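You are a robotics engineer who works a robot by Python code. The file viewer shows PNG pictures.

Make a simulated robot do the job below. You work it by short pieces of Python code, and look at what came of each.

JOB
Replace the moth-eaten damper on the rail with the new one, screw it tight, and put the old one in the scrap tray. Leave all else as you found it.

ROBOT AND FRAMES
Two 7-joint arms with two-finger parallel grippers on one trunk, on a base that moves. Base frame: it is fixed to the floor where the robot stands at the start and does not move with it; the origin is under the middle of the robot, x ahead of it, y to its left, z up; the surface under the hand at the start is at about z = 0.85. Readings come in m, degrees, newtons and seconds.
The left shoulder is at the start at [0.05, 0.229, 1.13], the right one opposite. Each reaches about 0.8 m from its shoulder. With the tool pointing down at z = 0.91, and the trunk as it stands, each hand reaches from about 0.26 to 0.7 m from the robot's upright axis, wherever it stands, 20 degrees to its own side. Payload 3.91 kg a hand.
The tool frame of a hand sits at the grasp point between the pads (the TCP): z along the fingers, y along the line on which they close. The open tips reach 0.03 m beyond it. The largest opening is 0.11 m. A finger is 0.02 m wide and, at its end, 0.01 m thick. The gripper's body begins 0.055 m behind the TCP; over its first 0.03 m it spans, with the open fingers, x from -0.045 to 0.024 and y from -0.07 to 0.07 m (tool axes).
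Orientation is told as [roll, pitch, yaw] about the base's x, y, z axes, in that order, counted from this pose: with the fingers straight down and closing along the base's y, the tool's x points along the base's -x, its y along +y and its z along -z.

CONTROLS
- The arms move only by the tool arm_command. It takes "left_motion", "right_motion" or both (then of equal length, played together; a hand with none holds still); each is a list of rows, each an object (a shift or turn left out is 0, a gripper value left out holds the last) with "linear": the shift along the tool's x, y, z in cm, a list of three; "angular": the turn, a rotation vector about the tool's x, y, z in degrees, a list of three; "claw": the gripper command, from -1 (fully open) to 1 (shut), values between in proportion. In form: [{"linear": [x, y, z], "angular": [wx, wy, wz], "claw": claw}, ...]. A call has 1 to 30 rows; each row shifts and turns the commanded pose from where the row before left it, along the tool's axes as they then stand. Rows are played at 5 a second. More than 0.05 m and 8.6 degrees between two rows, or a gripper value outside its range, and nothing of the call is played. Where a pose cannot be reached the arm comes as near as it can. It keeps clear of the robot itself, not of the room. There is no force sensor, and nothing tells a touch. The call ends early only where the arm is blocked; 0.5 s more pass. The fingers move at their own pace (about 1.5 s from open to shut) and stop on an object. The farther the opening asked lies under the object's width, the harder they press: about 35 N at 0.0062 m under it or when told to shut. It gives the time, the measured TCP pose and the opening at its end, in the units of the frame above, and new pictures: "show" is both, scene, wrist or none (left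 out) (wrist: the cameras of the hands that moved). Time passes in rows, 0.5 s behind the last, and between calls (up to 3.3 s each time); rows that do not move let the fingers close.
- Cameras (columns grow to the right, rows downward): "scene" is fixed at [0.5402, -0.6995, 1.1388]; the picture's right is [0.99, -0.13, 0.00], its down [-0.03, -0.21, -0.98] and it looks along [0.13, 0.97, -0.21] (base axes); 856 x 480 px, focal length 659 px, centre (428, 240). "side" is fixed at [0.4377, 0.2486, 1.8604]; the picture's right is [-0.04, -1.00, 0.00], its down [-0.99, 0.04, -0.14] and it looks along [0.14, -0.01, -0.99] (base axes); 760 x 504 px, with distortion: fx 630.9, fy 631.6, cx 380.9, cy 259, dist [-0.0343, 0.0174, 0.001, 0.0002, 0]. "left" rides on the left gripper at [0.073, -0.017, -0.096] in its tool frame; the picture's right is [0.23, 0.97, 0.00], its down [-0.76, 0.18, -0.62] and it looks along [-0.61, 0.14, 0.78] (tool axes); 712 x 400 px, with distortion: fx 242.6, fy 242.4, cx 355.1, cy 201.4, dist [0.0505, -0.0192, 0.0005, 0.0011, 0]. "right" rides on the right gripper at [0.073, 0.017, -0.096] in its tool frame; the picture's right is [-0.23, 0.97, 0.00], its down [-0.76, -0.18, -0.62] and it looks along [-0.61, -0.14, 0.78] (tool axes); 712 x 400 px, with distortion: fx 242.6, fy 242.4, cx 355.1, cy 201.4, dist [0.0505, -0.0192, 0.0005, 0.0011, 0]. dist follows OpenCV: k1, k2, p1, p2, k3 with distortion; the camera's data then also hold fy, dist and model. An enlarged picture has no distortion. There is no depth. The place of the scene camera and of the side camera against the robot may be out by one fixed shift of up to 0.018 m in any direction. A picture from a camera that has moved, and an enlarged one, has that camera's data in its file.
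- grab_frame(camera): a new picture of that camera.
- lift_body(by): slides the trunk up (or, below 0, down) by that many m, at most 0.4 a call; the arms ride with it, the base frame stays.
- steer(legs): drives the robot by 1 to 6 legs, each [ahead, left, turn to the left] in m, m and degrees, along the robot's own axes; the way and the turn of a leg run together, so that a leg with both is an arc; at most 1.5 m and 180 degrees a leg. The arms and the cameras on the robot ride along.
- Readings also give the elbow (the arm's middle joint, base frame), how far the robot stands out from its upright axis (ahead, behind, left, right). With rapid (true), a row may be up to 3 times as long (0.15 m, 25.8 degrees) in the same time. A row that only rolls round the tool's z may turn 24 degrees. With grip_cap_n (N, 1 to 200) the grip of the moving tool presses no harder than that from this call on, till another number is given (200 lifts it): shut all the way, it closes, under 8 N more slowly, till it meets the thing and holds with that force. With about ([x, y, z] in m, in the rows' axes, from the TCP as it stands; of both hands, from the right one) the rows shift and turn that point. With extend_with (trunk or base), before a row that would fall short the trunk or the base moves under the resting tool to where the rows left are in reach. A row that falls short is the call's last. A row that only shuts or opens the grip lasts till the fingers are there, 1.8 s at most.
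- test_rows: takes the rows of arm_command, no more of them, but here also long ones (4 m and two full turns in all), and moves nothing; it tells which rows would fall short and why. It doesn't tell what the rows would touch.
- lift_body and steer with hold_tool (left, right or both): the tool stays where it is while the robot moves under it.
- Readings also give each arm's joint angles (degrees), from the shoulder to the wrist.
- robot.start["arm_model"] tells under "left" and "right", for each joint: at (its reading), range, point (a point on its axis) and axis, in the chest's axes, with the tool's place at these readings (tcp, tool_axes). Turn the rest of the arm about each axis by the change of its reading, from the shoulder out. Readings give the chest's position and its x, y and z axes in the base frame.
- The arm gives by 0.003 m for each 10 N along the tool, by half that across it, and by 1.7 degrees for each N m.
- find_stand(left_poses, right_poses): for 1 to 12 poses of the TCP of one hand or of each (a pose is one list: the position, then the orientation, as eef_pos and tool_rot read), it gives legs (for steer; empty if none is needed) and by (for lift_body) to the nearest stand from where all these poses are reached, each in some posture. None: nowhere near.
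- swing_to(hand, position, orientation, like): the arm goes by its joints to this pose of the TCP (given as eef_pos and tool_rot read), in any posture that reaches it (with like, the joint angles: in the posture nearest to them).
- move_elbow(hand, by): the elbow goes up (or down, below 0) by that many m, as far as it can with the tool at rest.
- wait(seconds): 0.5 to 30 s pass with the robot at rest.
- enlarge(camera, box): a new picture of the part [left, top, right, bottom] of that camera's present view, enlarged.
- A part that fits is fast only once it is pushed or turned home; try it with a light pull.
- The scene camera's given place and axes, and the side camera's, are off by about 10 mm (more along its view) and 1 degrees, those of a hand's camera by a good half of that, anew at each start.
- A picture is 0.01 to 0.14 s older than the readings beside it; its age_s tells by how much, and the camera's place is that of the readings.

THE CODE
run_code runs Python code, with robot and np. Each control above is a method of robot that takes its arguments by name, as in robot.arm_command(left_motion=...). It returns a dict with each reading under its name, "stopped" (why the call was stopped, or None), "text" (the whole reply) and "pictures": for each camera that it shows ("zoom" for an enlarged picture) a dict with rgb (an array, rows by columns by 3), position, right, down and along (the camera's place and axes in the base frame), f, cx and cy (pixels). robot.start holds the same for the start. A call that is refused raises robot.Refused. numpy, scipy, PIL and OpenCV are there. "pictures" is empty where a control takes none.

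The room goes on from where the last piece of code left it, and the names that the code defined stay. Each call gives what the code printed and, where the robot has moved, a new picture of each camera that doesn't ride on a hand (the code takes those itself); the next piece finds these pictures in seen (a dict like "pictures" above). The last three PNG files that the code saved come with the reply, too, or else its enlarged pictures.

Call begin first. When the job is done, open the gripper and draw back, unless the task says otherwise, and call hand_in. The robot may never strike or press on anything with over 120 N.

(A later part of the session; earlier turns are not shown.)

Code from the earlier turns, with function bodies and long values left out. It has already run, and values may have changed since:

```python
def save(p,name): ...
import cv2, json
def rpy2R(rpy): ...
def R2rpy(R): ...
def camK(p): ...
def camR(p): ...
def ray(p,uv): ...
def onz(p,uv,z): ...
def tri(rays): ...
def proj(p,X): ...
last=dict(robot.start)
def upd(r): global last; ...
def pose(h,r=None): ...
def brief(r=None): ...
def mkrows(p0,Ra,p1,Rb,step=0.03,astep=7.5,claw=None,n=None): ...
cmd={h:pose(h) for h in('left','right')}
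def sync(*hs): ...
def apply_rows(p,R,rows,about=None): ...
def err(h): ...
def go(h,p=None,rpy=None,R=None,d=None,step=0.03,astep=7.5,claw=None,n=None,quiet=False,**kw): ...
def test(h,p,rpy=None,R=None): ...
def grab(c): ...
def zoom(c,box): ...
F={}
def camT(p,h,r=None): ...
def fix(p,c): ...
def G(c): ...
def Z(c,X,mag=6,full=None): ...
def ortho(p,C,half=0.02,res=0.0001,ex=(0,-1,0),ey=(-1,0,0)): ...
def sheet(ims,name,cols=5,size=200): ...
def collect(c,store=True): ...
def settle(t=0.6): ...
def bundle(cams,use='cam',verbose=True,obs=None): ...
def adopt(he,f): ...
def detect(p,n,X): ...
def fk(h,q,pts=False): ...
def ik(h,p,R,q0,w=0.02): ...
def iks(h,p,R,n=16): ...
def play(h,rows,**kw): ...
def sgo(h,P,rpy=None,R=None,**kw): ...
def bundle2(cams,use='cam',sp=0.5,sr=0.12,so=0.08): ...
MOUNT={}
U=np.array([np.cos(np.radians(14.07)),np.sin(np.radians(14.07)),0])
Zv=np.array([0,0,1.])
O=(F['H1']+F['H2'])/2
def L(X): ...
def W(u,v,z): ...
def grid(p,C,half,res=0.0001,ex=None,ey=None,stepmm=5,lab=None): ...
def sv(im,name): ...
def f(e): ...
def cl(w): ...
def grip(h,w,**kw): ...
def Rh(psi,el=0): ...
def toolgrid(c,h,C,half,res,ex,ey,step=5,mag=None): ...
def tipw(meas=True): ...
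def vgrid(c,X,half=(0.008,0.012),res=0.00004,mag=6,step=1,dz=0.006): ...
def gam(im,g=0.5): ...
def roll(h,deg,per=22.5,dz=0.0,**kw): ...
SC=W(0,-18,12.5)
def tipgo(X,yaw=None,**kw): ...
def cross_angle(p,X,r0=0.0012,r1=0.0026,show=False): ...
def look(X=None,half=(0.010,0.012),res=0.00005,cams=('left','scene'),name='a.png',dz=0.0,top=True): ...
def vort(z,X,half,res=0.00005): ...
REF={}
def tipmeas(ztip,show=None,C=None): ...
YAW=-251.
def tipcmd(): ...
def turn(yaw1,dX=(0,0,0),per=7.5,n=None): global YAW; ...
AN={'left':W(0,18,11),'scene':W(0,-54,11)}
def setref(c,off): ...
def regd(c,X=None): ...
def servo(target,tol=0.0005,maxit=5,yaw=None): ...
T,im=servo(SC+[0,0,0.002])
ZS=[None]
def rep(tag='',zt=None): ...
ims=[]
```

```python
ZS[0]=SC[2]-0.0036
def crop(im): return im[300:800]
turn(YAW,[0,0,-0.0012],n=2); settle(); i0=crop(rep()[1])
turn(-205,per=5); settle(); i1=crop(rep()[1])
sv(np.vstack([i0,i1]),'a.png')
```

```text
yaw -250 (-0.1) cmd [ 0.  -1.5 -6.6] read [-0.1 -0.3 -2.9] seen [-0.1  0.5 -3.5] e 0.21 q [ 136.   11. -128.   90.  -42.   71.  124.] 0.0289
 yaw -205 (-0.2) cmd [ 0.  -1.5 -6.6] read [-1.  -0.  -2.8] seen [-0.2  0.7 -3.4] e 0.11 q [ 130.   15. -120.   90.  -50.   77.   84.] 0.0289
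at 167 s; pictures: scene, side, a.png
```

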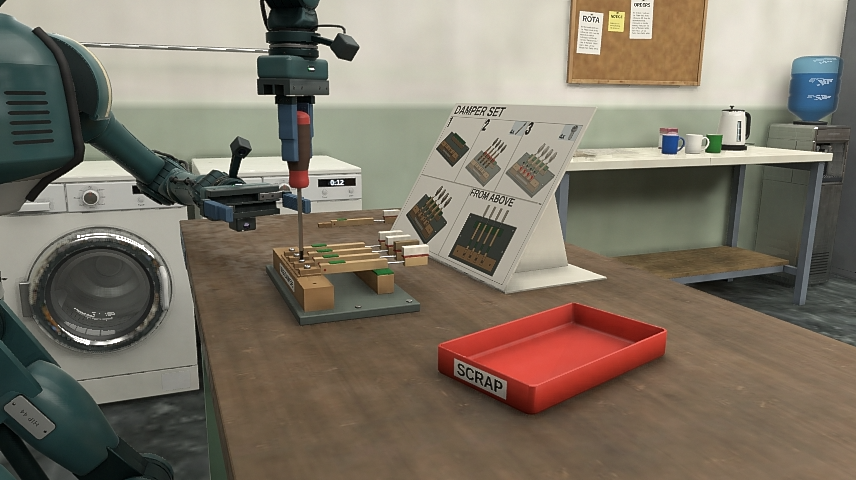

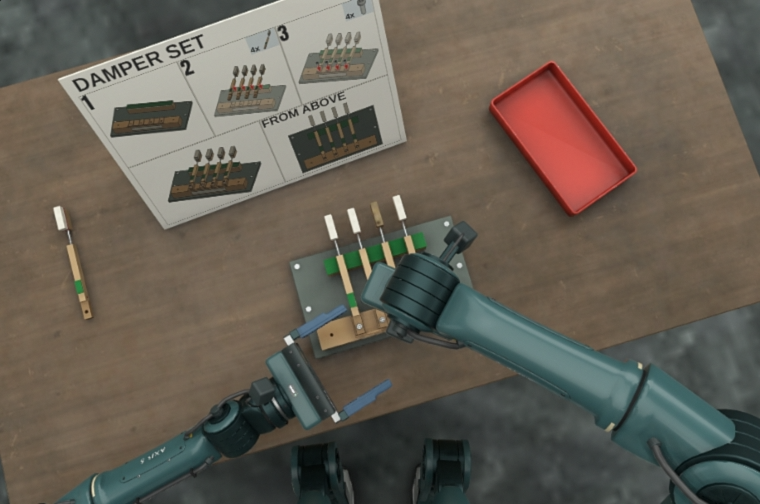

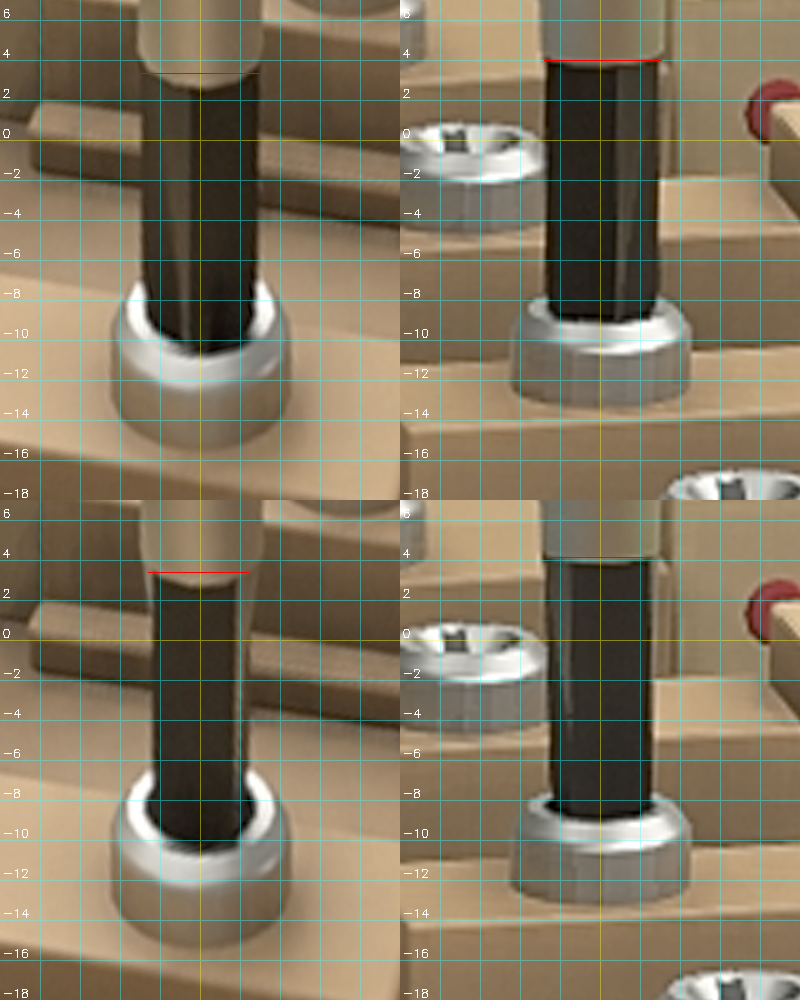

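```python
turn(-70,[0,0,0.0003]); settle(); i0=crop(rep()[1])
turn(20,[0,0,0.0003]); settle(); i1=crop(rep()[1])
sv(np.vstack([i0,i1]),'a.png')
```

```text
yaw -70 (-0.3) cmd [ 0.  -1.5 -6.3] read [ 0.8  0.1 -3. ] seen [-0.2  0.6 -2.8] e 0.17 q [ 116.   20. -101.   90.  -66.   89.  -43.] 0.0289
 yaw 20 (-0.3) cmd [ 0.  -1.5 -6. ] read [ 0.7  0.1 -2. ] seen [-0.2  0.5 -2.4] e 0.19 q [ 109.   21.  -91.   90.  -72.   95. -130.] 0.0289
at 175 s; pictures: scene, side, a.png
```

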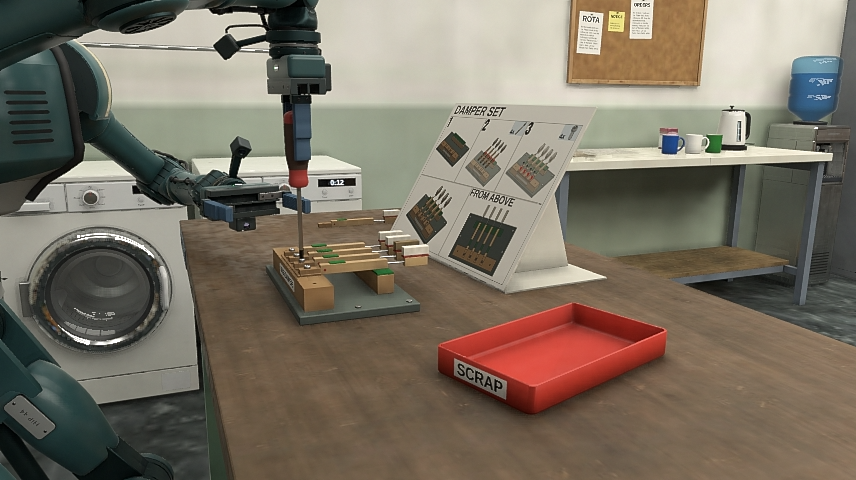

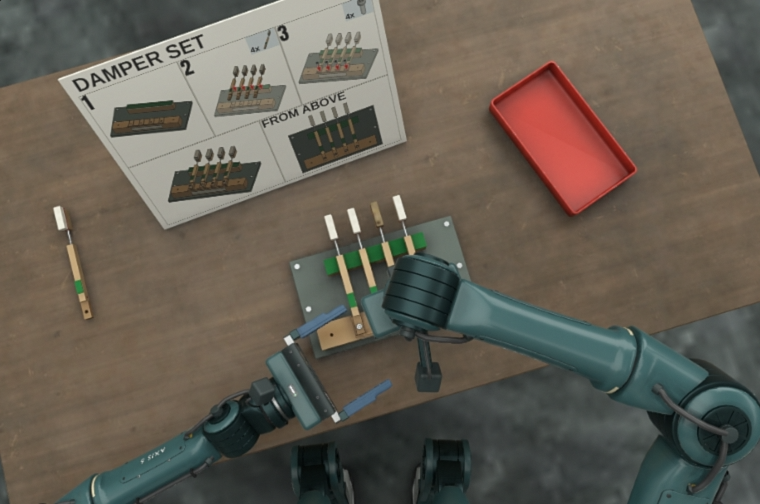

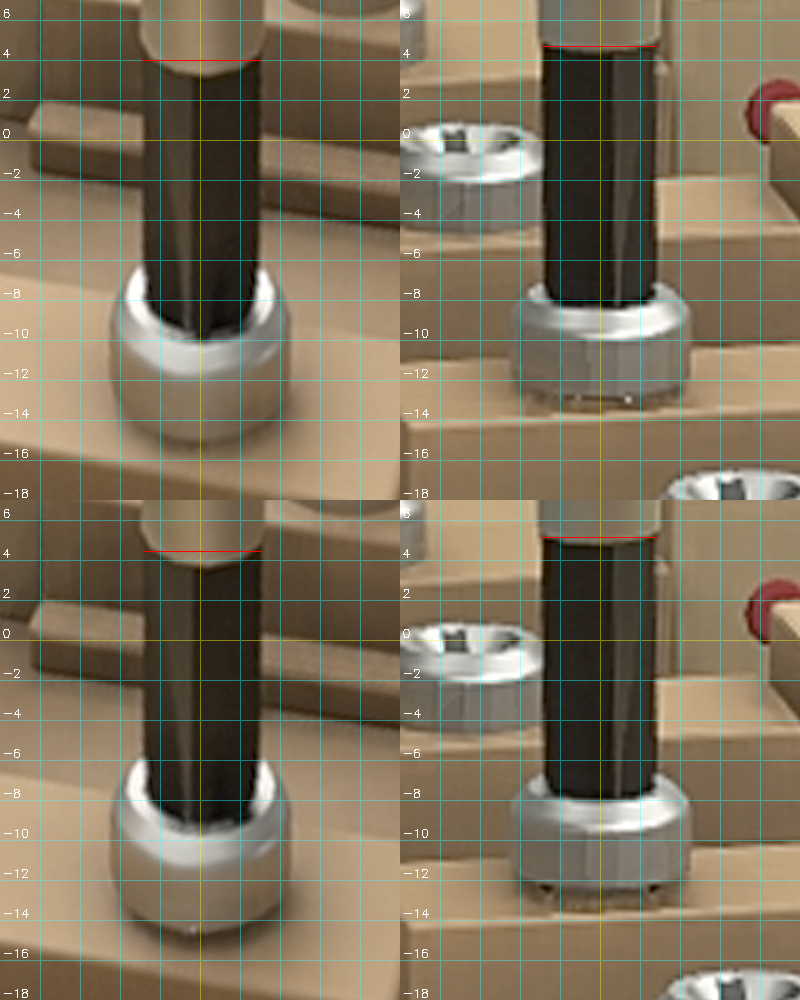

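```python
rise=0.0011
ZS[0]=None
turn(YAW,[0,0,0.016],n=5); settle(); i0=rep()[1]
turn(-250,per=8.4); settle(); i1=rep()[1]
z=Z('right',SC); g=grid(z,SC+[0,0,rise],(0.008,0.008),0.00004,(1,0,0),(0,-1,0),2)
sv(np.hstack([i0[::2,::2],i1[::2,::2]]),'a.png'); sv(gam(g,0.8),'b.png')
```

```text
yaw 20 (-0.3) cmd [ 0.  -1.5 10. ] read [-0.2 -1.1 10.8] seen [-0.2  0.5  9.8] e 0.19 q [ 110.   21.  -90.   89.  -71.   97. -131.] 0.0289
 yaw -250 (-0.1) cmd [ 0.  -1.5 10. ] read [ 0.2 -0.6 10.2] seen [ 0.2 -1.   9.5] e 0.21 q [ 138.   11. -129.   89.  -40.   73.  123.] 0.0289
at 185 s; pictures: scene, side, a.png, b.png
```

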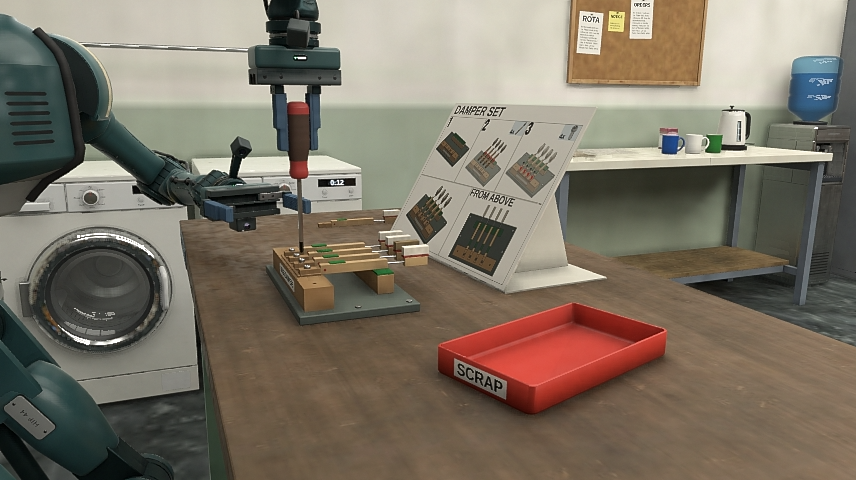

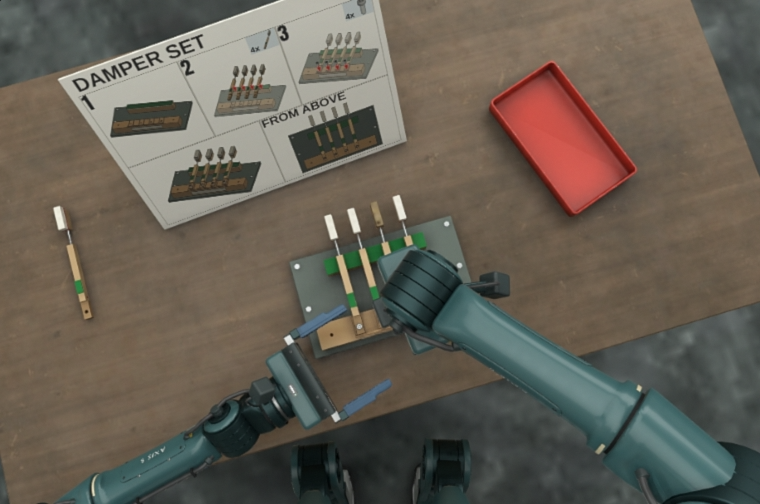

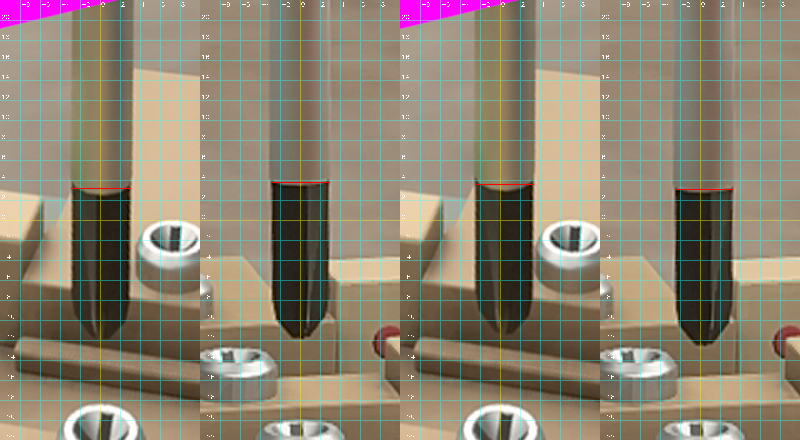

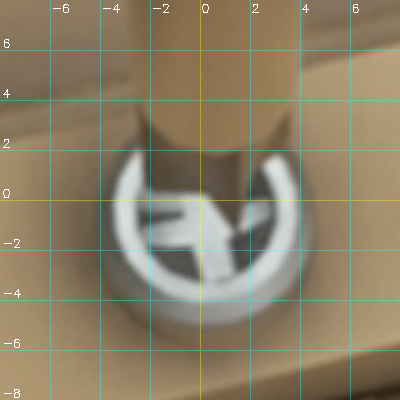

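```python
def engage(yaw,pre=0.0022,depth=0.0036):
    global rise
    ZS[0]=None
    turn(yaw,[0,0,SC[2]+rise+0.002-tipcmd()[2]],n=max(3,int(np.ceil(abs(yaw-YAW)/8)))); settle()
    T,im=servo(SC+[0,0.0003,rise+0.002],tol=0.0007)
    turn(YAW,[0,0,SC[2]+rise-depth-pre-T[2]],n=6); settle()
    ZS[0]=SC[2]+rise-depth
    T,im=rep('engaged'); return T[2]-ZS[0],im
def outstroke():
    global rise
    d,i0=engage(-258)
    if abs(d)>0.0007: sv(crop(i0),'a.png'); raise RuntimeError('not seated %.4f'%d)
    turn(20,[0,0,0.00112]); settle(); ZS[0]+=0.0011
    T,i1=rep('turned'); old=rise; rise=T[2]-SC[2]+0.00355; print('RISE',round(rise*1000,2),'step',round((rise-old)*1000,2))
    ZS[0]=None; turn(YAW,[0,0,0.011],n=6); settle(); T,i2=rep('lifted')
    return rise-old,[crop(i1),i2[380:]]
ims=[]
for k in range(2):
    st,ii=outstroke(); ims.append(np.hstack(ii)[::1])
    if st<0.0008: break
    turn(-258,per=8.4)
sv(cv2.resize(np.vstack(ims),None,fx=0.7,fy=0.7,interpolation=cv2.INTER_AREA),'a.png')
```

```text
servo yaw -258 (-0.0) cmd [ 0.  -1.5  3.1] read [ 0.2 -0.5  2.8] seen [-0.6 -0.8  2.9] e 0.34 q [ 137.   11. -129.   89.  -40.   72.  131.] 0.0289
servo yaw -258 (-0.0) cmd [ 0.6 -0.5  3.3] read [1.6 1.9 4.3] seen [-0.5  0.7  2.3] e 0.63 q [ 137.   11. -129.   89.  -40.   72.  131.] 0.0289
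engaged yaw -258 (-0.1) cmd [ 0.6 -0.5 -3.7] read [ 0.5 -1.  -1.8] seen [-0.5  0.3 -2.6] e 0.67 q [ 137.   11. -129.   89.  -41.   71.  131.] 0.0289
turned yaw 20 (0.1) cmd [ 0.6 -0.5 -2.6] read [-0.2 -1.3 -0.8] seen [-0.3  0.6 -1.2] e 0.19 q [ 109.   20.  -91.   89.  -72.   96. -131.] 0.0289
RISE 2.35 step 1.25
lifted yaw 20 (0.1) cmd [ 0.6 -0.5  8.4] read [ 0.3 -0.3  6.8] seen [0.3 0.6 5.7] e 0.19 q [ 110.   20.  -90.   88.  -72.   97. -131.] 0.0289
servo yaw -258 (0.0) cmd [ 0.6 -0.5  4.3] read [1.6 0.7 2.4] seen [0.5 0.5 2.1] e 0.27 q [ 136.   11. -128.   89.  -41.   72.  132.] 0.0289
servo yaw -258 (0.0) cmd [ 0.1 -0.7  6.4] read [-0.6 -2.3  4.2] seen [-0.6 -0.4  3.7] e 0.37 q [ 137.   11. -128.   89.  -41.   73.  132.] 0.0289
servo yaw -258 (0.0) cmd [0.6 0.  7. ] read [1.  1.  5.2] seen [0.6 0.4 4.3] e 0.26 q [ 137.   11. -128.   88.  -41.   73.  132.] 0.0289
engaged yaw -258 (0.0) cmd [ 0.6  0.  -0.8] read [ 0.8  0.4 -1. ] seen [-0.5  0.5 -1.3] e 0.48 q [ 136.   11. -128.   89.  -42.   72.  132.] 0.0289
turned yaw 20 (0.1) cmd [0.6 0.  0.3] read [ 0.9 -0.5 -0. ] seen [-0.3  0.5 -0. ] e 0.15 q [ 110.   21.  -91.   89.  -72.   96. -131.] 0.0289
RISE 3.54 step 1.2
lifted yaw 20 (0.1) cmd [ 0.6  0.  11.3] read [1.4 0.7 7.5] seen [1.  0.9 7.5] e 0.18 q [ 110.   20.  -90.   88.  -72.   97. -131.] 0.0289
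at 233 s; pictures: scene, side, a.png
```

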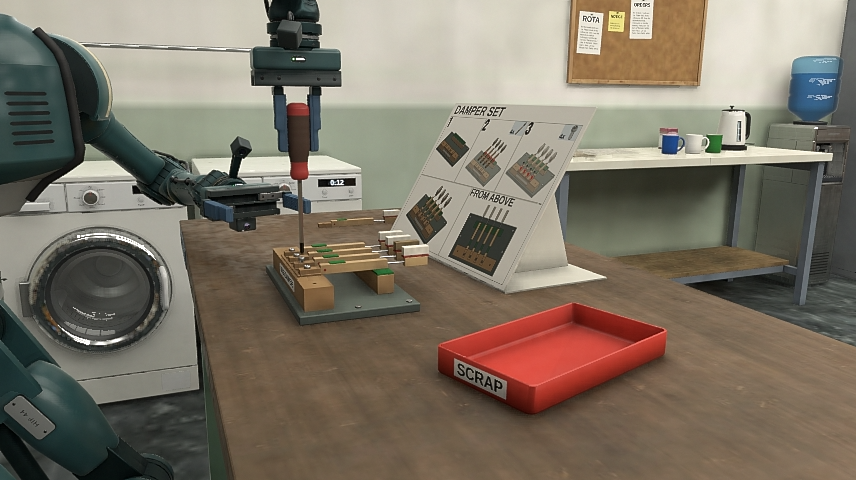

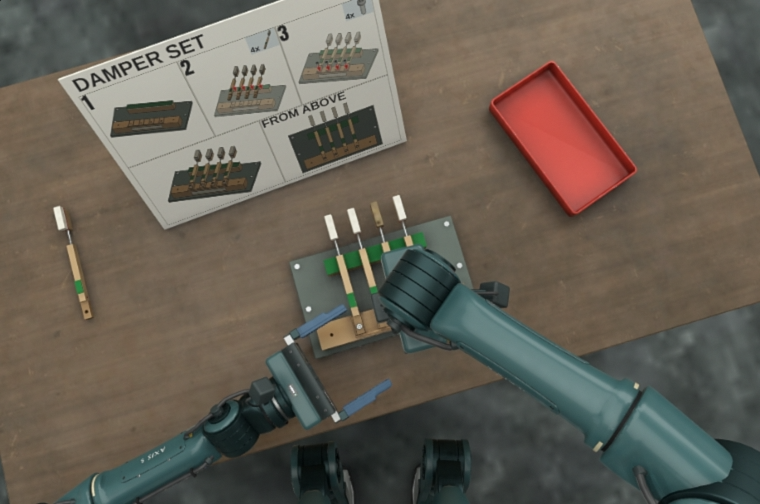

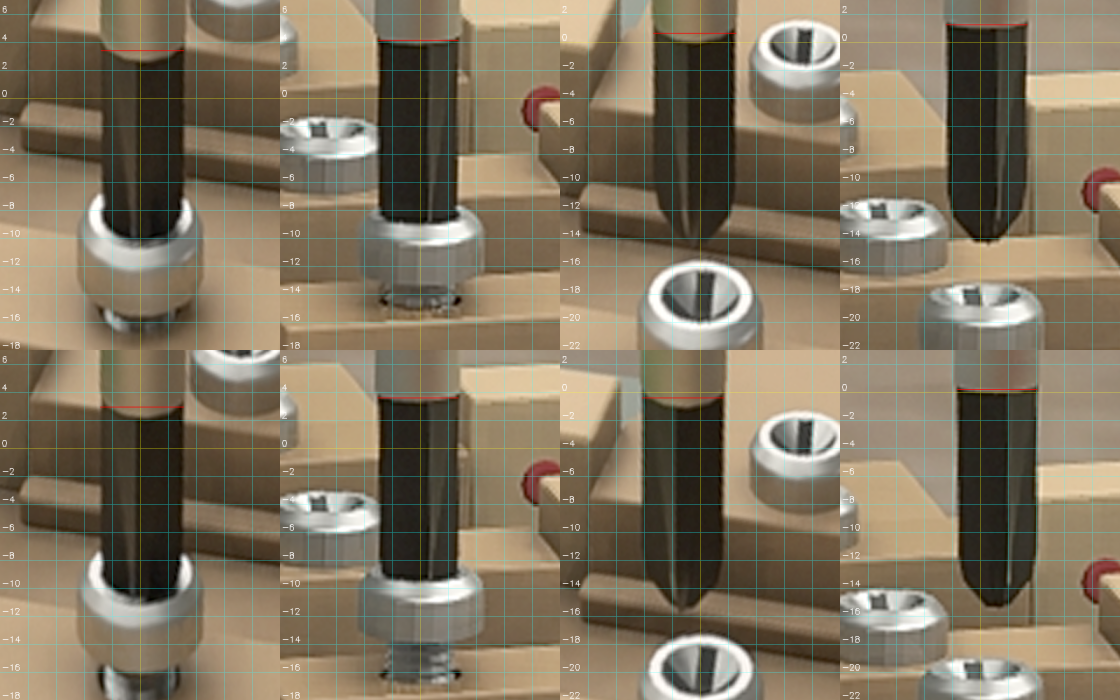

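```python
def resync():
    """take the tracked command from the reading, in free air"""
    p,R=pose('right'); R=rpy2R([0,0,YAW]); cmd['right']=(np.array([cmd['right'][0][0],cmd['right'][0][1],p[2]]),R)
resync()
def outstroke():
    global rise
    d,i0=engage(-258,pre=0.0018)
    if abs(d)>0.0007: sv(crop(i0),'a.png'); raise RuntimeError('not seated %.4f'%d)
    turn(20,[0,0,0.00112]); settle(); ZS[0]+=0.0011
    T,i1=rep('turned'); old=rise; rise=T[2]-SC[2]+0.00355; print('RISE',round(rise*1000,2),'step',round((rise-old)*1000,2))
    ZS[0]=None; turn(YAW,[0,0,0.011],n=6); settle(); resync(); T,i2=rep('lifted')
    return rise-old
st=outstroke()
look(SC+[0,0,0.006],(0.012,0.016),top=False)
```

```text
servo yaw -258 (0.1) cmd [0.6 0.  5.5] read [0.6 1.6 4.6] seen [0.7 0.5 4.1] e 0.27 q [ 137.   11. -129.   88.  -40.   72.  131.] 0.0289
servo yaw -258 (0.1) cmd [-0.  -0.2  6.9] read [ 0.2 -0.5  5. ] seen [-0.6 -0.4  5.2] e 0.49 q [ 137.   11. -129.   89.  -40.   72.  131.] 0.0289
servo yaw -258 (0.1) cmd [0.5 0.4 7.1] read [1.4 0.5 6.3] seen [0.  1.1 5.5] e 0.28 q [ 137.   11. -128.   88.  -40.   73.  131.] 0.0289
servo yaw -258 (0.1) cmd [ 0.5 -0.3  7.1] read [ 2.1 -0.3  6.2] seen [0.9 0.  5.3] e 0.22 q [ 137.   11. -129.   88.  -40.   73.  131.] 0.0289
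servo yaw -258 (0.1) cmd [-0.3  0.   7.4] read [0.8 0.2 6.5] seen [-0.3 -0.1  5.9] e 0.64 q [ 137.   11. -128.   89.  -40.   73.  131.] 0.0289
engaged yaw -258 (0.1) cmd [-0.3  0.  -0.3] read [-0.8 -0.3 -0.8] seen [-0.7  0.8 -0.4] e 0.79 q [ 137.   11. -129.   89.  -41.   72.  131.] 0.0289
turned yaw 20 (0.1) cmd [-0.3  0.   0.8] read [ 0.9 -0.9  1.2] seen [-0.2  0.6  1.2] e 0.20 q [ 109.   21.  -90.   89.  -73.   97. -130.] 0.0289
RISE 4.72 step 1.18
lifted yaw 20 (-0.1) cmd [-0.3  0.   8.4] read [ 1.  -0.4  8.4] seen [-0.2  0.5  8.7] e 0.19 q [ 110.   20.  -90.   88.  -72.   98. -131.] 0.0289
left ex [-0.8825 -0.4703  0.    ] elev 33.0
scene ex [ 0.9986  0.0529 -0.    ] elev 13.7
at 252 s; pictures: scene, side, a.png
```

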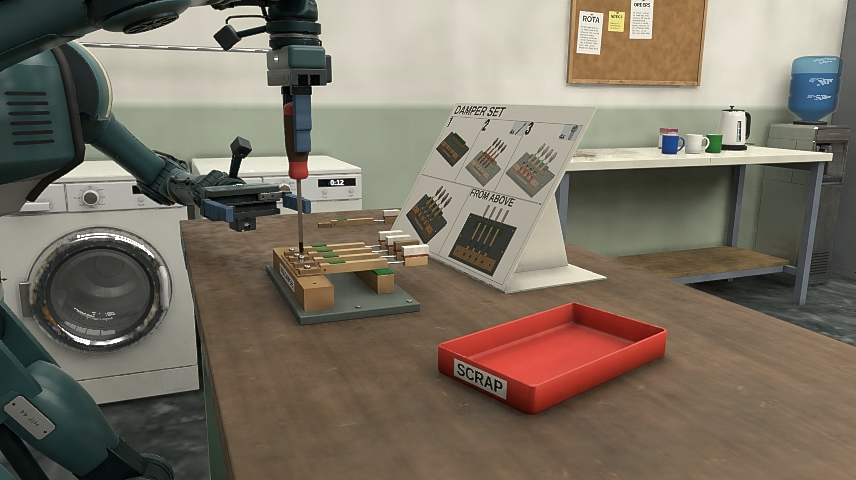

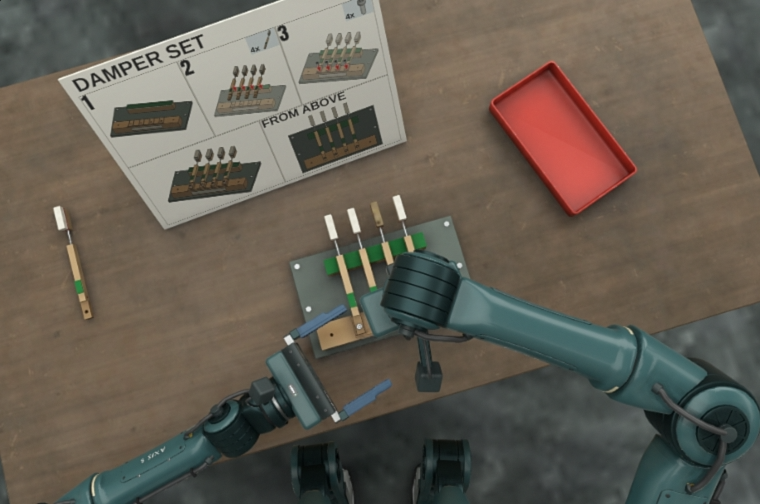

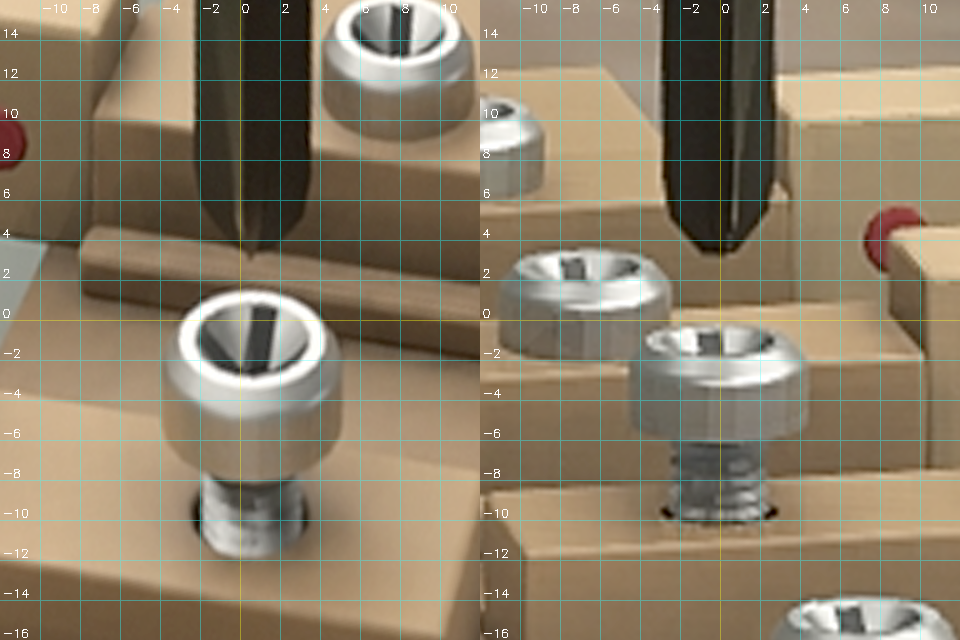

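```python
def engage(yaw,pre=0.0022,depth=0.0036):
    global rise
    ZS[0]=None
    turn(yaw,[0,0,SC[2]+rise+0.0035-tipcmd()[2]],n=max(3,int(np.ceil(abs(yaw-YAW)/8.4)))); settle()
    T,im=servo(SC+[-0.0002,0.0004,rise+0.003],tol=0.0011,maxit=3)
    turn(YAW,[0,0,SC[2]+rise-depth-pre-T[2]],n=6); settle()
    ZS[0]=SC[2]+rise-depth
    T,im=rep('engaged'); return T[2]-ZS[0],im
st=outstroke()
look(SC+[0,0,0.006],(0.012,0.016),top=False)
```

```text
servo yaw -258 (0.1) cmd [-0.3  0.   8.2] read [-0.6  2.1  8.9] seen [-0.7  1.   8.6] e 0.17 q [ 137.   11. -128.   88.  -41.   73.  132.] 0.0289
engaged yaw -258 (0.1) cmd [-0.3  0.  -1. ] read [1.6 0.2 1.8] seen [-0.4  0.3  1.1] e 0.43 q [ 136.   11. -128.   89.  -42.   72.  132.] 0.0289
turned yaw 20 (0.2) cmd [-0.3  0.   0.1] read [-0.3 -1.1  3.1] seen [-0.2  0.5  2.4] e 0.18 q [ 109.   21.  -91.   89.  -72.   96. -131.] 0.0289
RISE 5.9 step 1.18
lifted yaw 20 (0.1) cmd [-0.3  0.  11.8] read [-0.5  0.9 11.8] seen [-1.1  1.3 11.1] e 0.18 q [ 110.   20.  -90.   88.  -71.   97. -131.] 0.0289
left ex [-0.8825 -0.4703  0.    ] elev 33.0
scene ex [ 0.9986  0.0529 -0.    ] elev 13.7
at 273 s; pictures: scene, side, a.png
```

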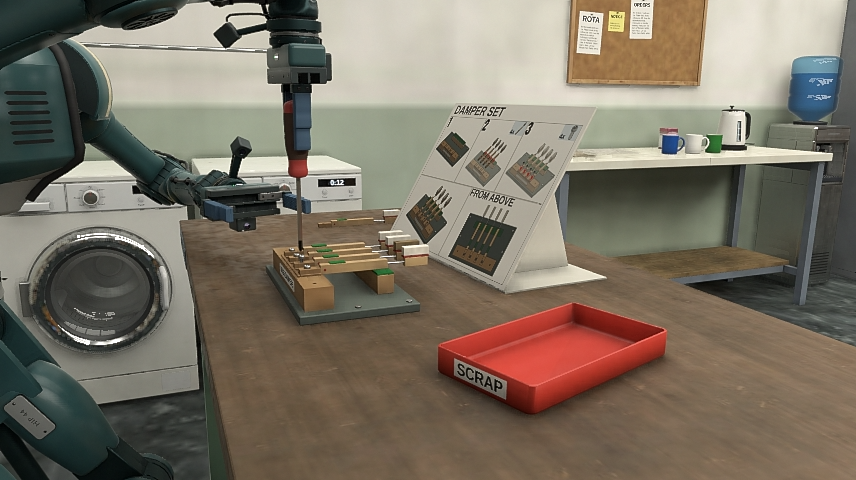

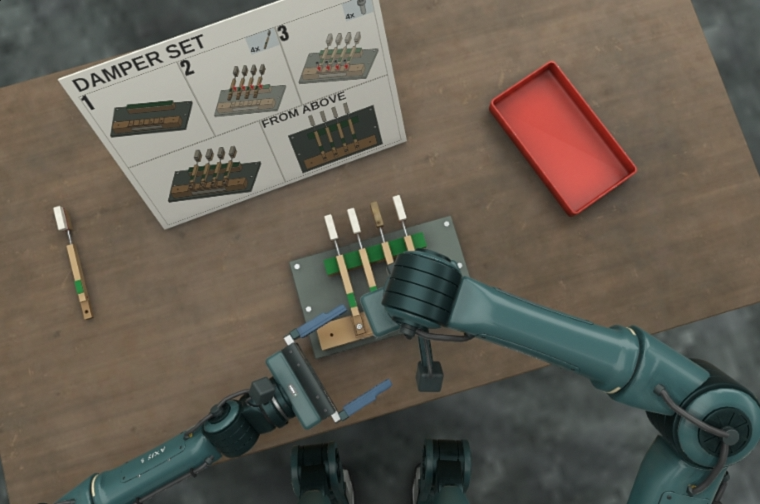

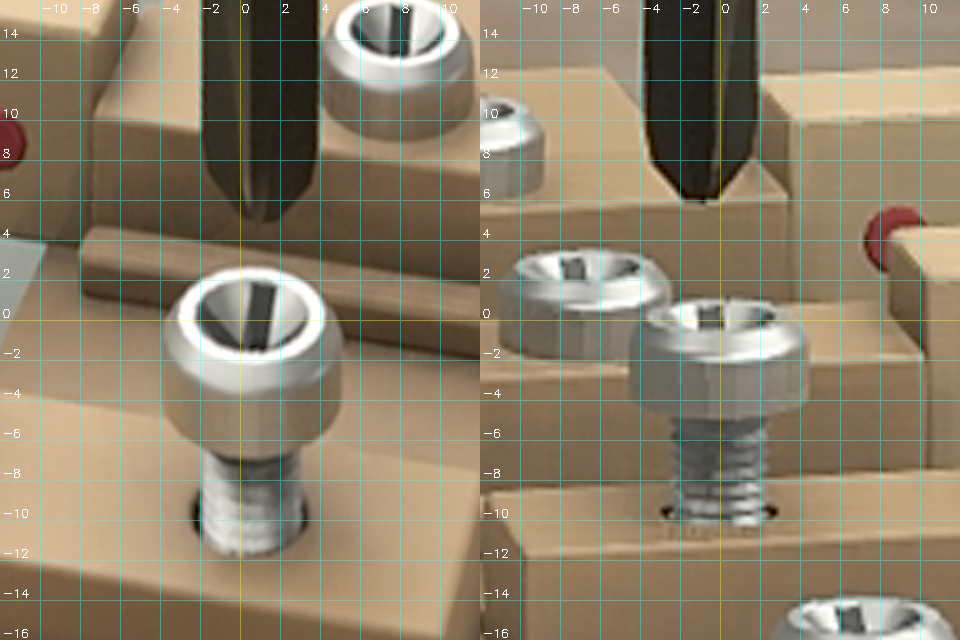

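```python
st=outstroke()
look(SC+[0,0,0.006],(0.012,0.016),top=False)
```

```text
servo yaw -258 (0.3) cmd [-0.3  0.   9.4] read [-0.4  1.   8.3] seen [-1.   0.4  7. ] e 0.37 q [ 138.   11. -128.   89.  -40.   73.  131.] 0.0289
servo yaw -258 (0.3) cmd [ 0.4  0.  11.1] read [ 1.4 -0.2 10.1] seen [0.4 0.3 9.1] e 0.24 q [ 138.   11. -128.   88.  -40.   73.  131.] 0.0289
engaged yaw -258 (0.4) cmd [0.4 0.  2.5] read [ 0.8 -1.8  3.3] seen [-0.5  0.2  2.2] e 0.62 q [ 137.   11. -129.   89.  -40.   72.  131.] 0.0289
turned yaw 20 (0.1) cmd [0.4 0.  3.6] read [0.7 0.3 4.5] seen [-0.1  0.8  2.9] e 0.21 q [ 109.   20.  -90.   89.  -72.   97. -131.] 0.0289
RISE 6.41 step 0.51
lifted yaw 20 (-0.1) cmd [ 0.4  0.  12.2] read [ 2.  -0.8 12.2] seen [ 0.9  0.5 10.7] e 0.17 q [ 110.   20.  -90.   88.  -72.   98. -131.] 0.0289
left ex [-0.8825 -0.4703  0.    ] elev 33.0
scene ex [ 0.9986  0.0529 -0.    ] elev 13.7
at 295 s; pictures: scene, side, a.png
```

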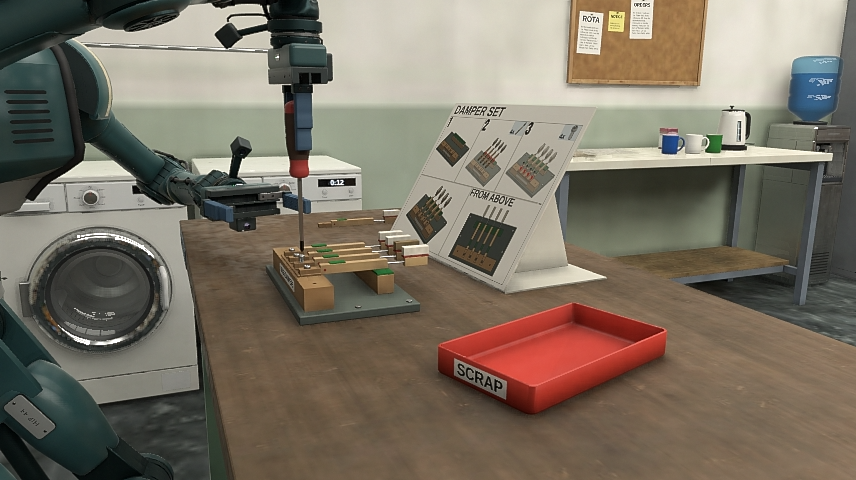

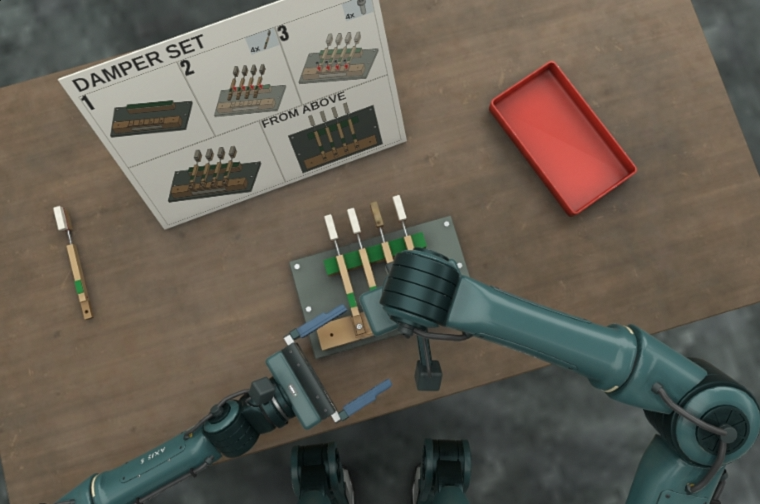

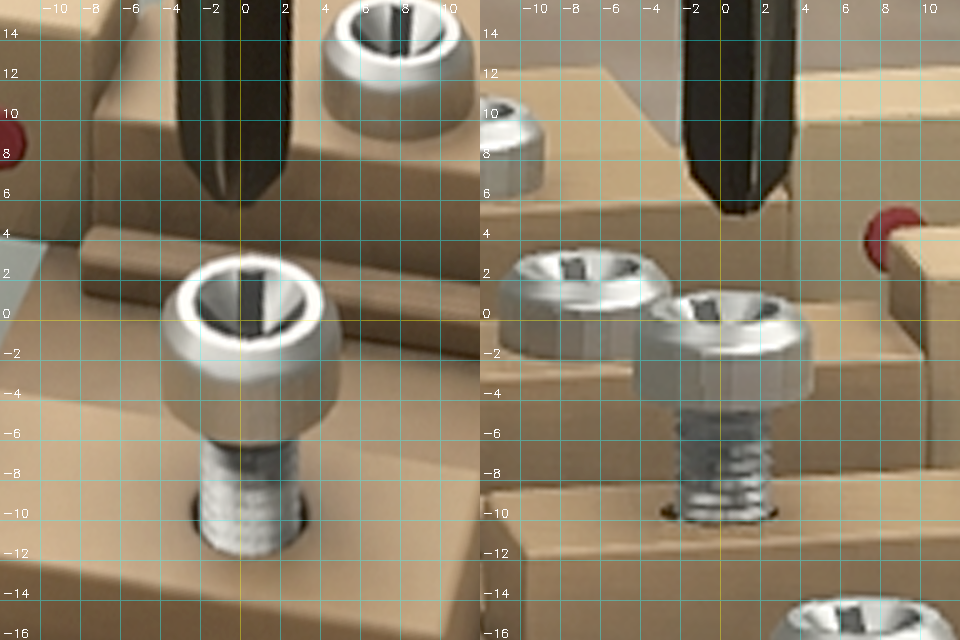

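```python
turn(YAW,[0,0,0.06],n=4)
sgo('right',[0.39,0.0,1.17],[0,0,0]); YAW=0.
sgo('left',[0.42,0.33,1.0],R=Rh(-60))
sgo('left',[0.44,0.35,1.06],R=Rh(-90))
print(last['left_elbow'])
print(test('left',[0.47,0.42,1.08],[0,0,14]))
```

```text
right at [0.3905, -0.0008, 1.1694] [0.3, 0.0, 0.3] err [ 0.5 -0.8 -0.6] [0.3 0.  0.3] open 0.0289 q [130.3, 58.7, -94.6, 108.5, -59.2, 110.7, -125.6]
left at [0.4197, 0.3306, 0.9982] [-62.4, 89.9, 57.4] err [-0.3  0.6 -1.8] [ 0.1 -0.1 -0.2] open 0.11 q [30.8, 60.7, -55.0, 133.5, 17.5, -4.4, -139.4]
left at [0.4404, 0.3507, 1.06] [17.2, 89.6, 107.1] err [0.4 0.7 0. ] [ 0.4  0.1 -0.1] open 0.11 q [87.3, 62.2, -99.7, 113.2, 6.7, 39.5, -106.4]
[0.2442, 0.7587, 1.1187]
every row is in reach
at 301 s; pictures: scene, side
```

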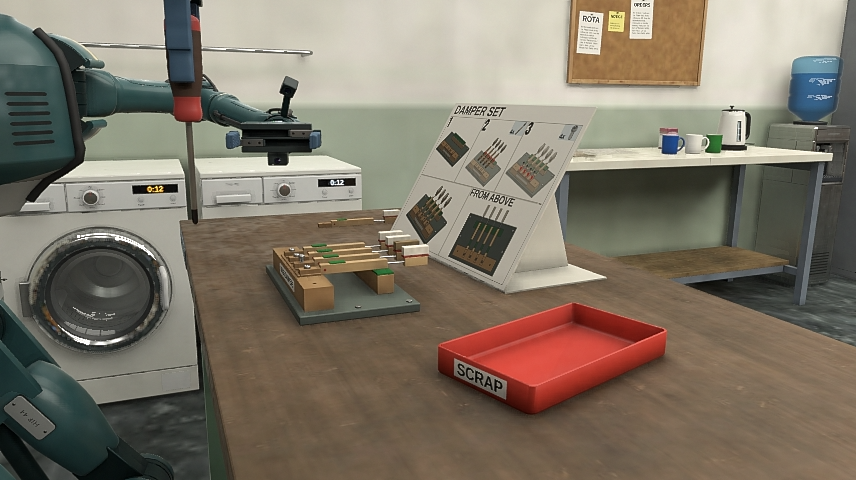

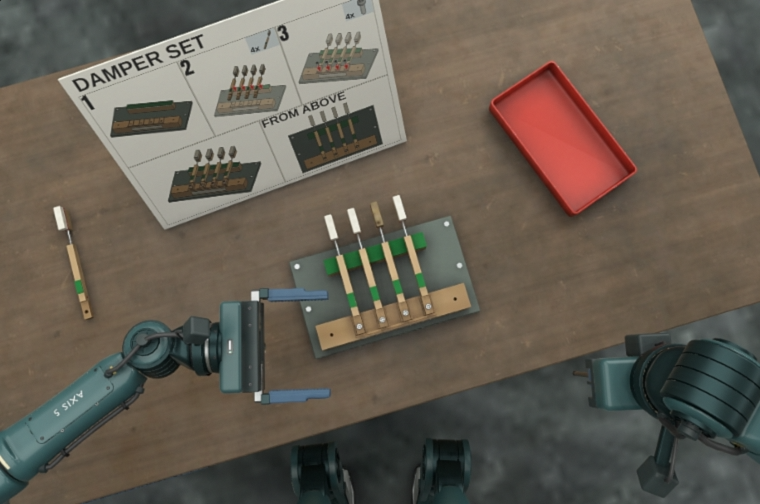

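```python
sgo('left',[0.47,0.42,1.08],[0,0,14.07])
zs_=Z('side',W(70,-18,10),4); sv(grid(zs_,W(70,-18,13),(0.05,0.095),0.0002,stepmm=10),'a.png')
zc=Z('scene',W(70,-54,10),5); sv(grid(zc,W(70,-59,0),(0.10,0.04),0.0002,U,-Zv,10),'b.png')
RD=rpy2R([0,0,14.07])
print(test('left',W(65,-18,32),R=RD))
```

```text
left at [0.4694, 0.4207, 1.0796] [-0.1, 0.1, 14.2] err [-0.6  0.7 -0.4] [-0.1  0.1  0.1] open 0.11 q [128.6, 35.8, -114.7, 100.3, -59.9, 85.2, -109.5]
every row is in reach
at 304 s; pictures: scene, side, a.png, b.png
```

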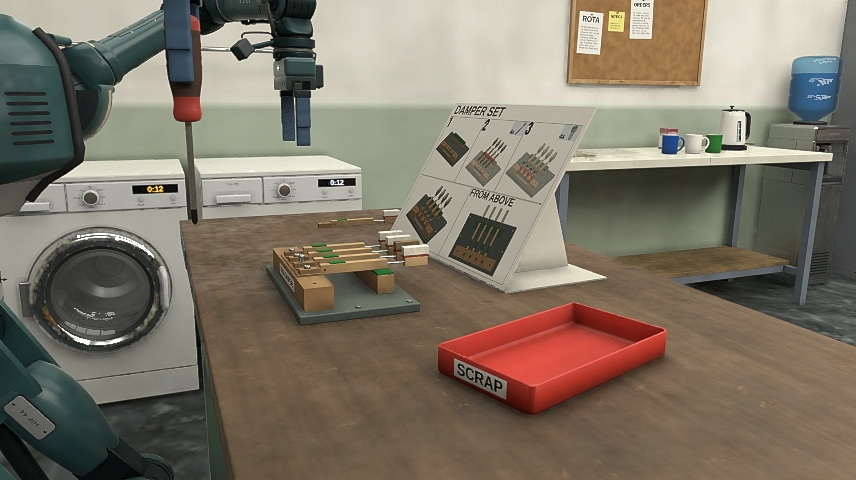

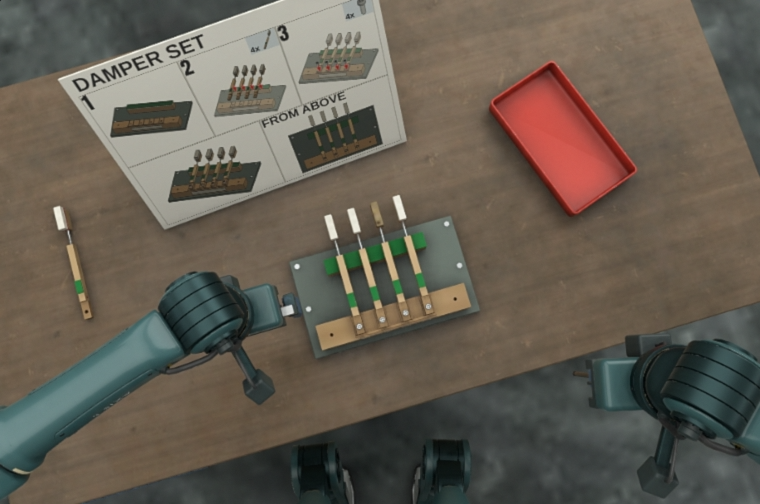

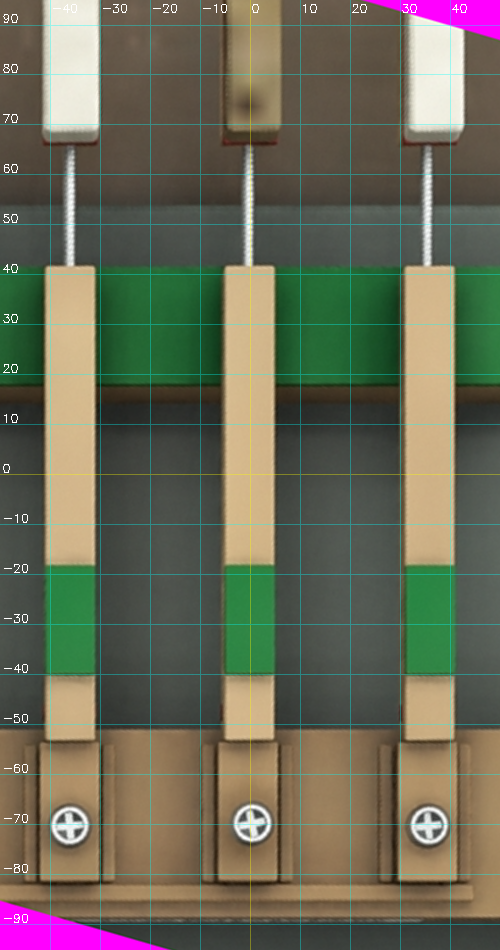

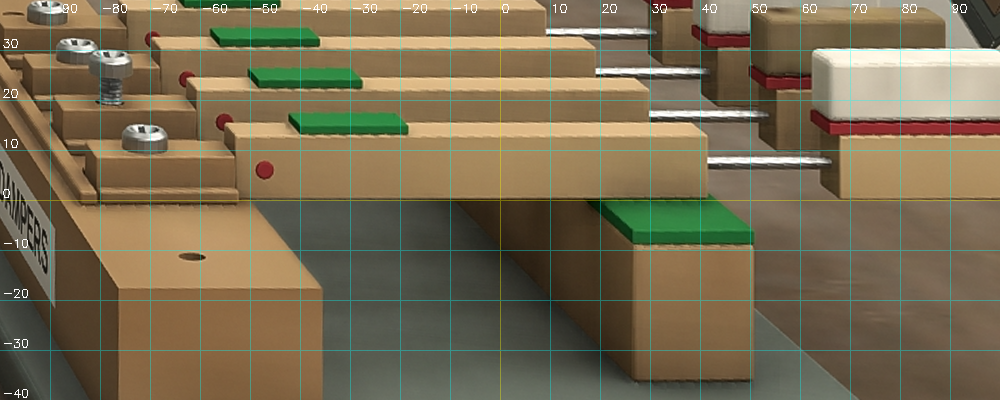

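```python
grip('left',0.024)
sgo('left',W(72,-18,110),R=RD)
sgo('left',W(72,-18,55),R=RD,step=0.015); settle(1)
def locate(c,names=None,verbose=True):
    """camera shift that makes the fixed marks fit; returns shift to add to the camera position"""
    full=G(c); A=np.zeros((3,3));b=np.zeros(3);rs=[]
    for n in (names or [k for k in F if k[0]!='S' and k!='G3']):
        z=Z(c,F[n],5,full)
        if z is None: continue
        X,im,a=detect(z,n,F[n])
        if X is None or np.linalg.norm(X-F[n])>0.005 or (n[0]=='G' and a<200) or (n[0]=='B' and a<48) or (n[0]=='H' and a<17): continue
        w=X-z['position'];w/=np.linalg.norm(w); M=np.eye(3)-np.outer(w,w); A+=M; b+=M@(F[n]-X); rs.append((n,M,F[n]-X))
    s=np.linalg.solve(A+1e-3*np.eye(3),b)
    if verbose: print(c,'shift uvz',np.round(L(O+s),2),[(n,round(np.linalg.norm(M@(d-s))*1000,2)) for n,M,d in rs])
    return s
def truetool(h,s):
    p=G(h); Rc=camR(p['raw']); R=Rc@MOUNT[h][1].T; return np.array(p['raw']['position'])-R@MOUNT[h][0]+s,R
s=locate('left'); pt,Rt=truetool('left',s); print('true TCP',L(pt),R2rpy(Rt),'cmd',L(cmd['left'][0]),'read',L(pose('left')[0]))
save(G('left'),'a.png')
zc=Z('scene',W(70,-18,25),6); sv(grid(zc,W(70,-18,20),(0.09,0.04),0.0002,U,-Zv,10),'b.png')
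sv(toolgrid('left','left',[0.010,0,0.03],(0.03,0.02),0.0001,(0,-1,0),(0,0,1),2,3),'c.png')
```

```text
left opening 0.0242
left at [0.5547, 0.2343, 1.0012] [0.1, 0.2, 14.2] err [ 1.5 -0.6 -1.1] [0.  0.2 0.1] open 0.0242 q [109.9, -0.8, -112.2, 61.4, -61.4, 81.5, -109.9]
left at [0.5548, 0.2352, 0.9453] [0.0, 0.1, 14.2] err [ 1.6  0.3 -2. ] [-0.   0.1  0.1] open 0.0242 q [105.5, -1.1, -115.9, 63.1, -63.5, 75.1, -108.9]
left shift uvz [-0.74 -0.19  0.67] [('H1', np.float64(0.03)), ('B1', np.float64(0.05)), ('B2', np.float64(0.02)), ('B3', np.float64(0.04)), ('B4', np.float64(0.07)), ('G1', np.float64(0.0)), ('G2', np.float64(0.04)), ('G4', np.float64(0.04))]
true TCP [ 72.8078 -18.3496  52.9492] [ 0.1186  0.0129 14.1408] cmd [ 72. -18.  55.] read [ 74.4762 -17.386   52.2891]
at 310 s; pictures: scene, side, a.png, b.png, c.png
```

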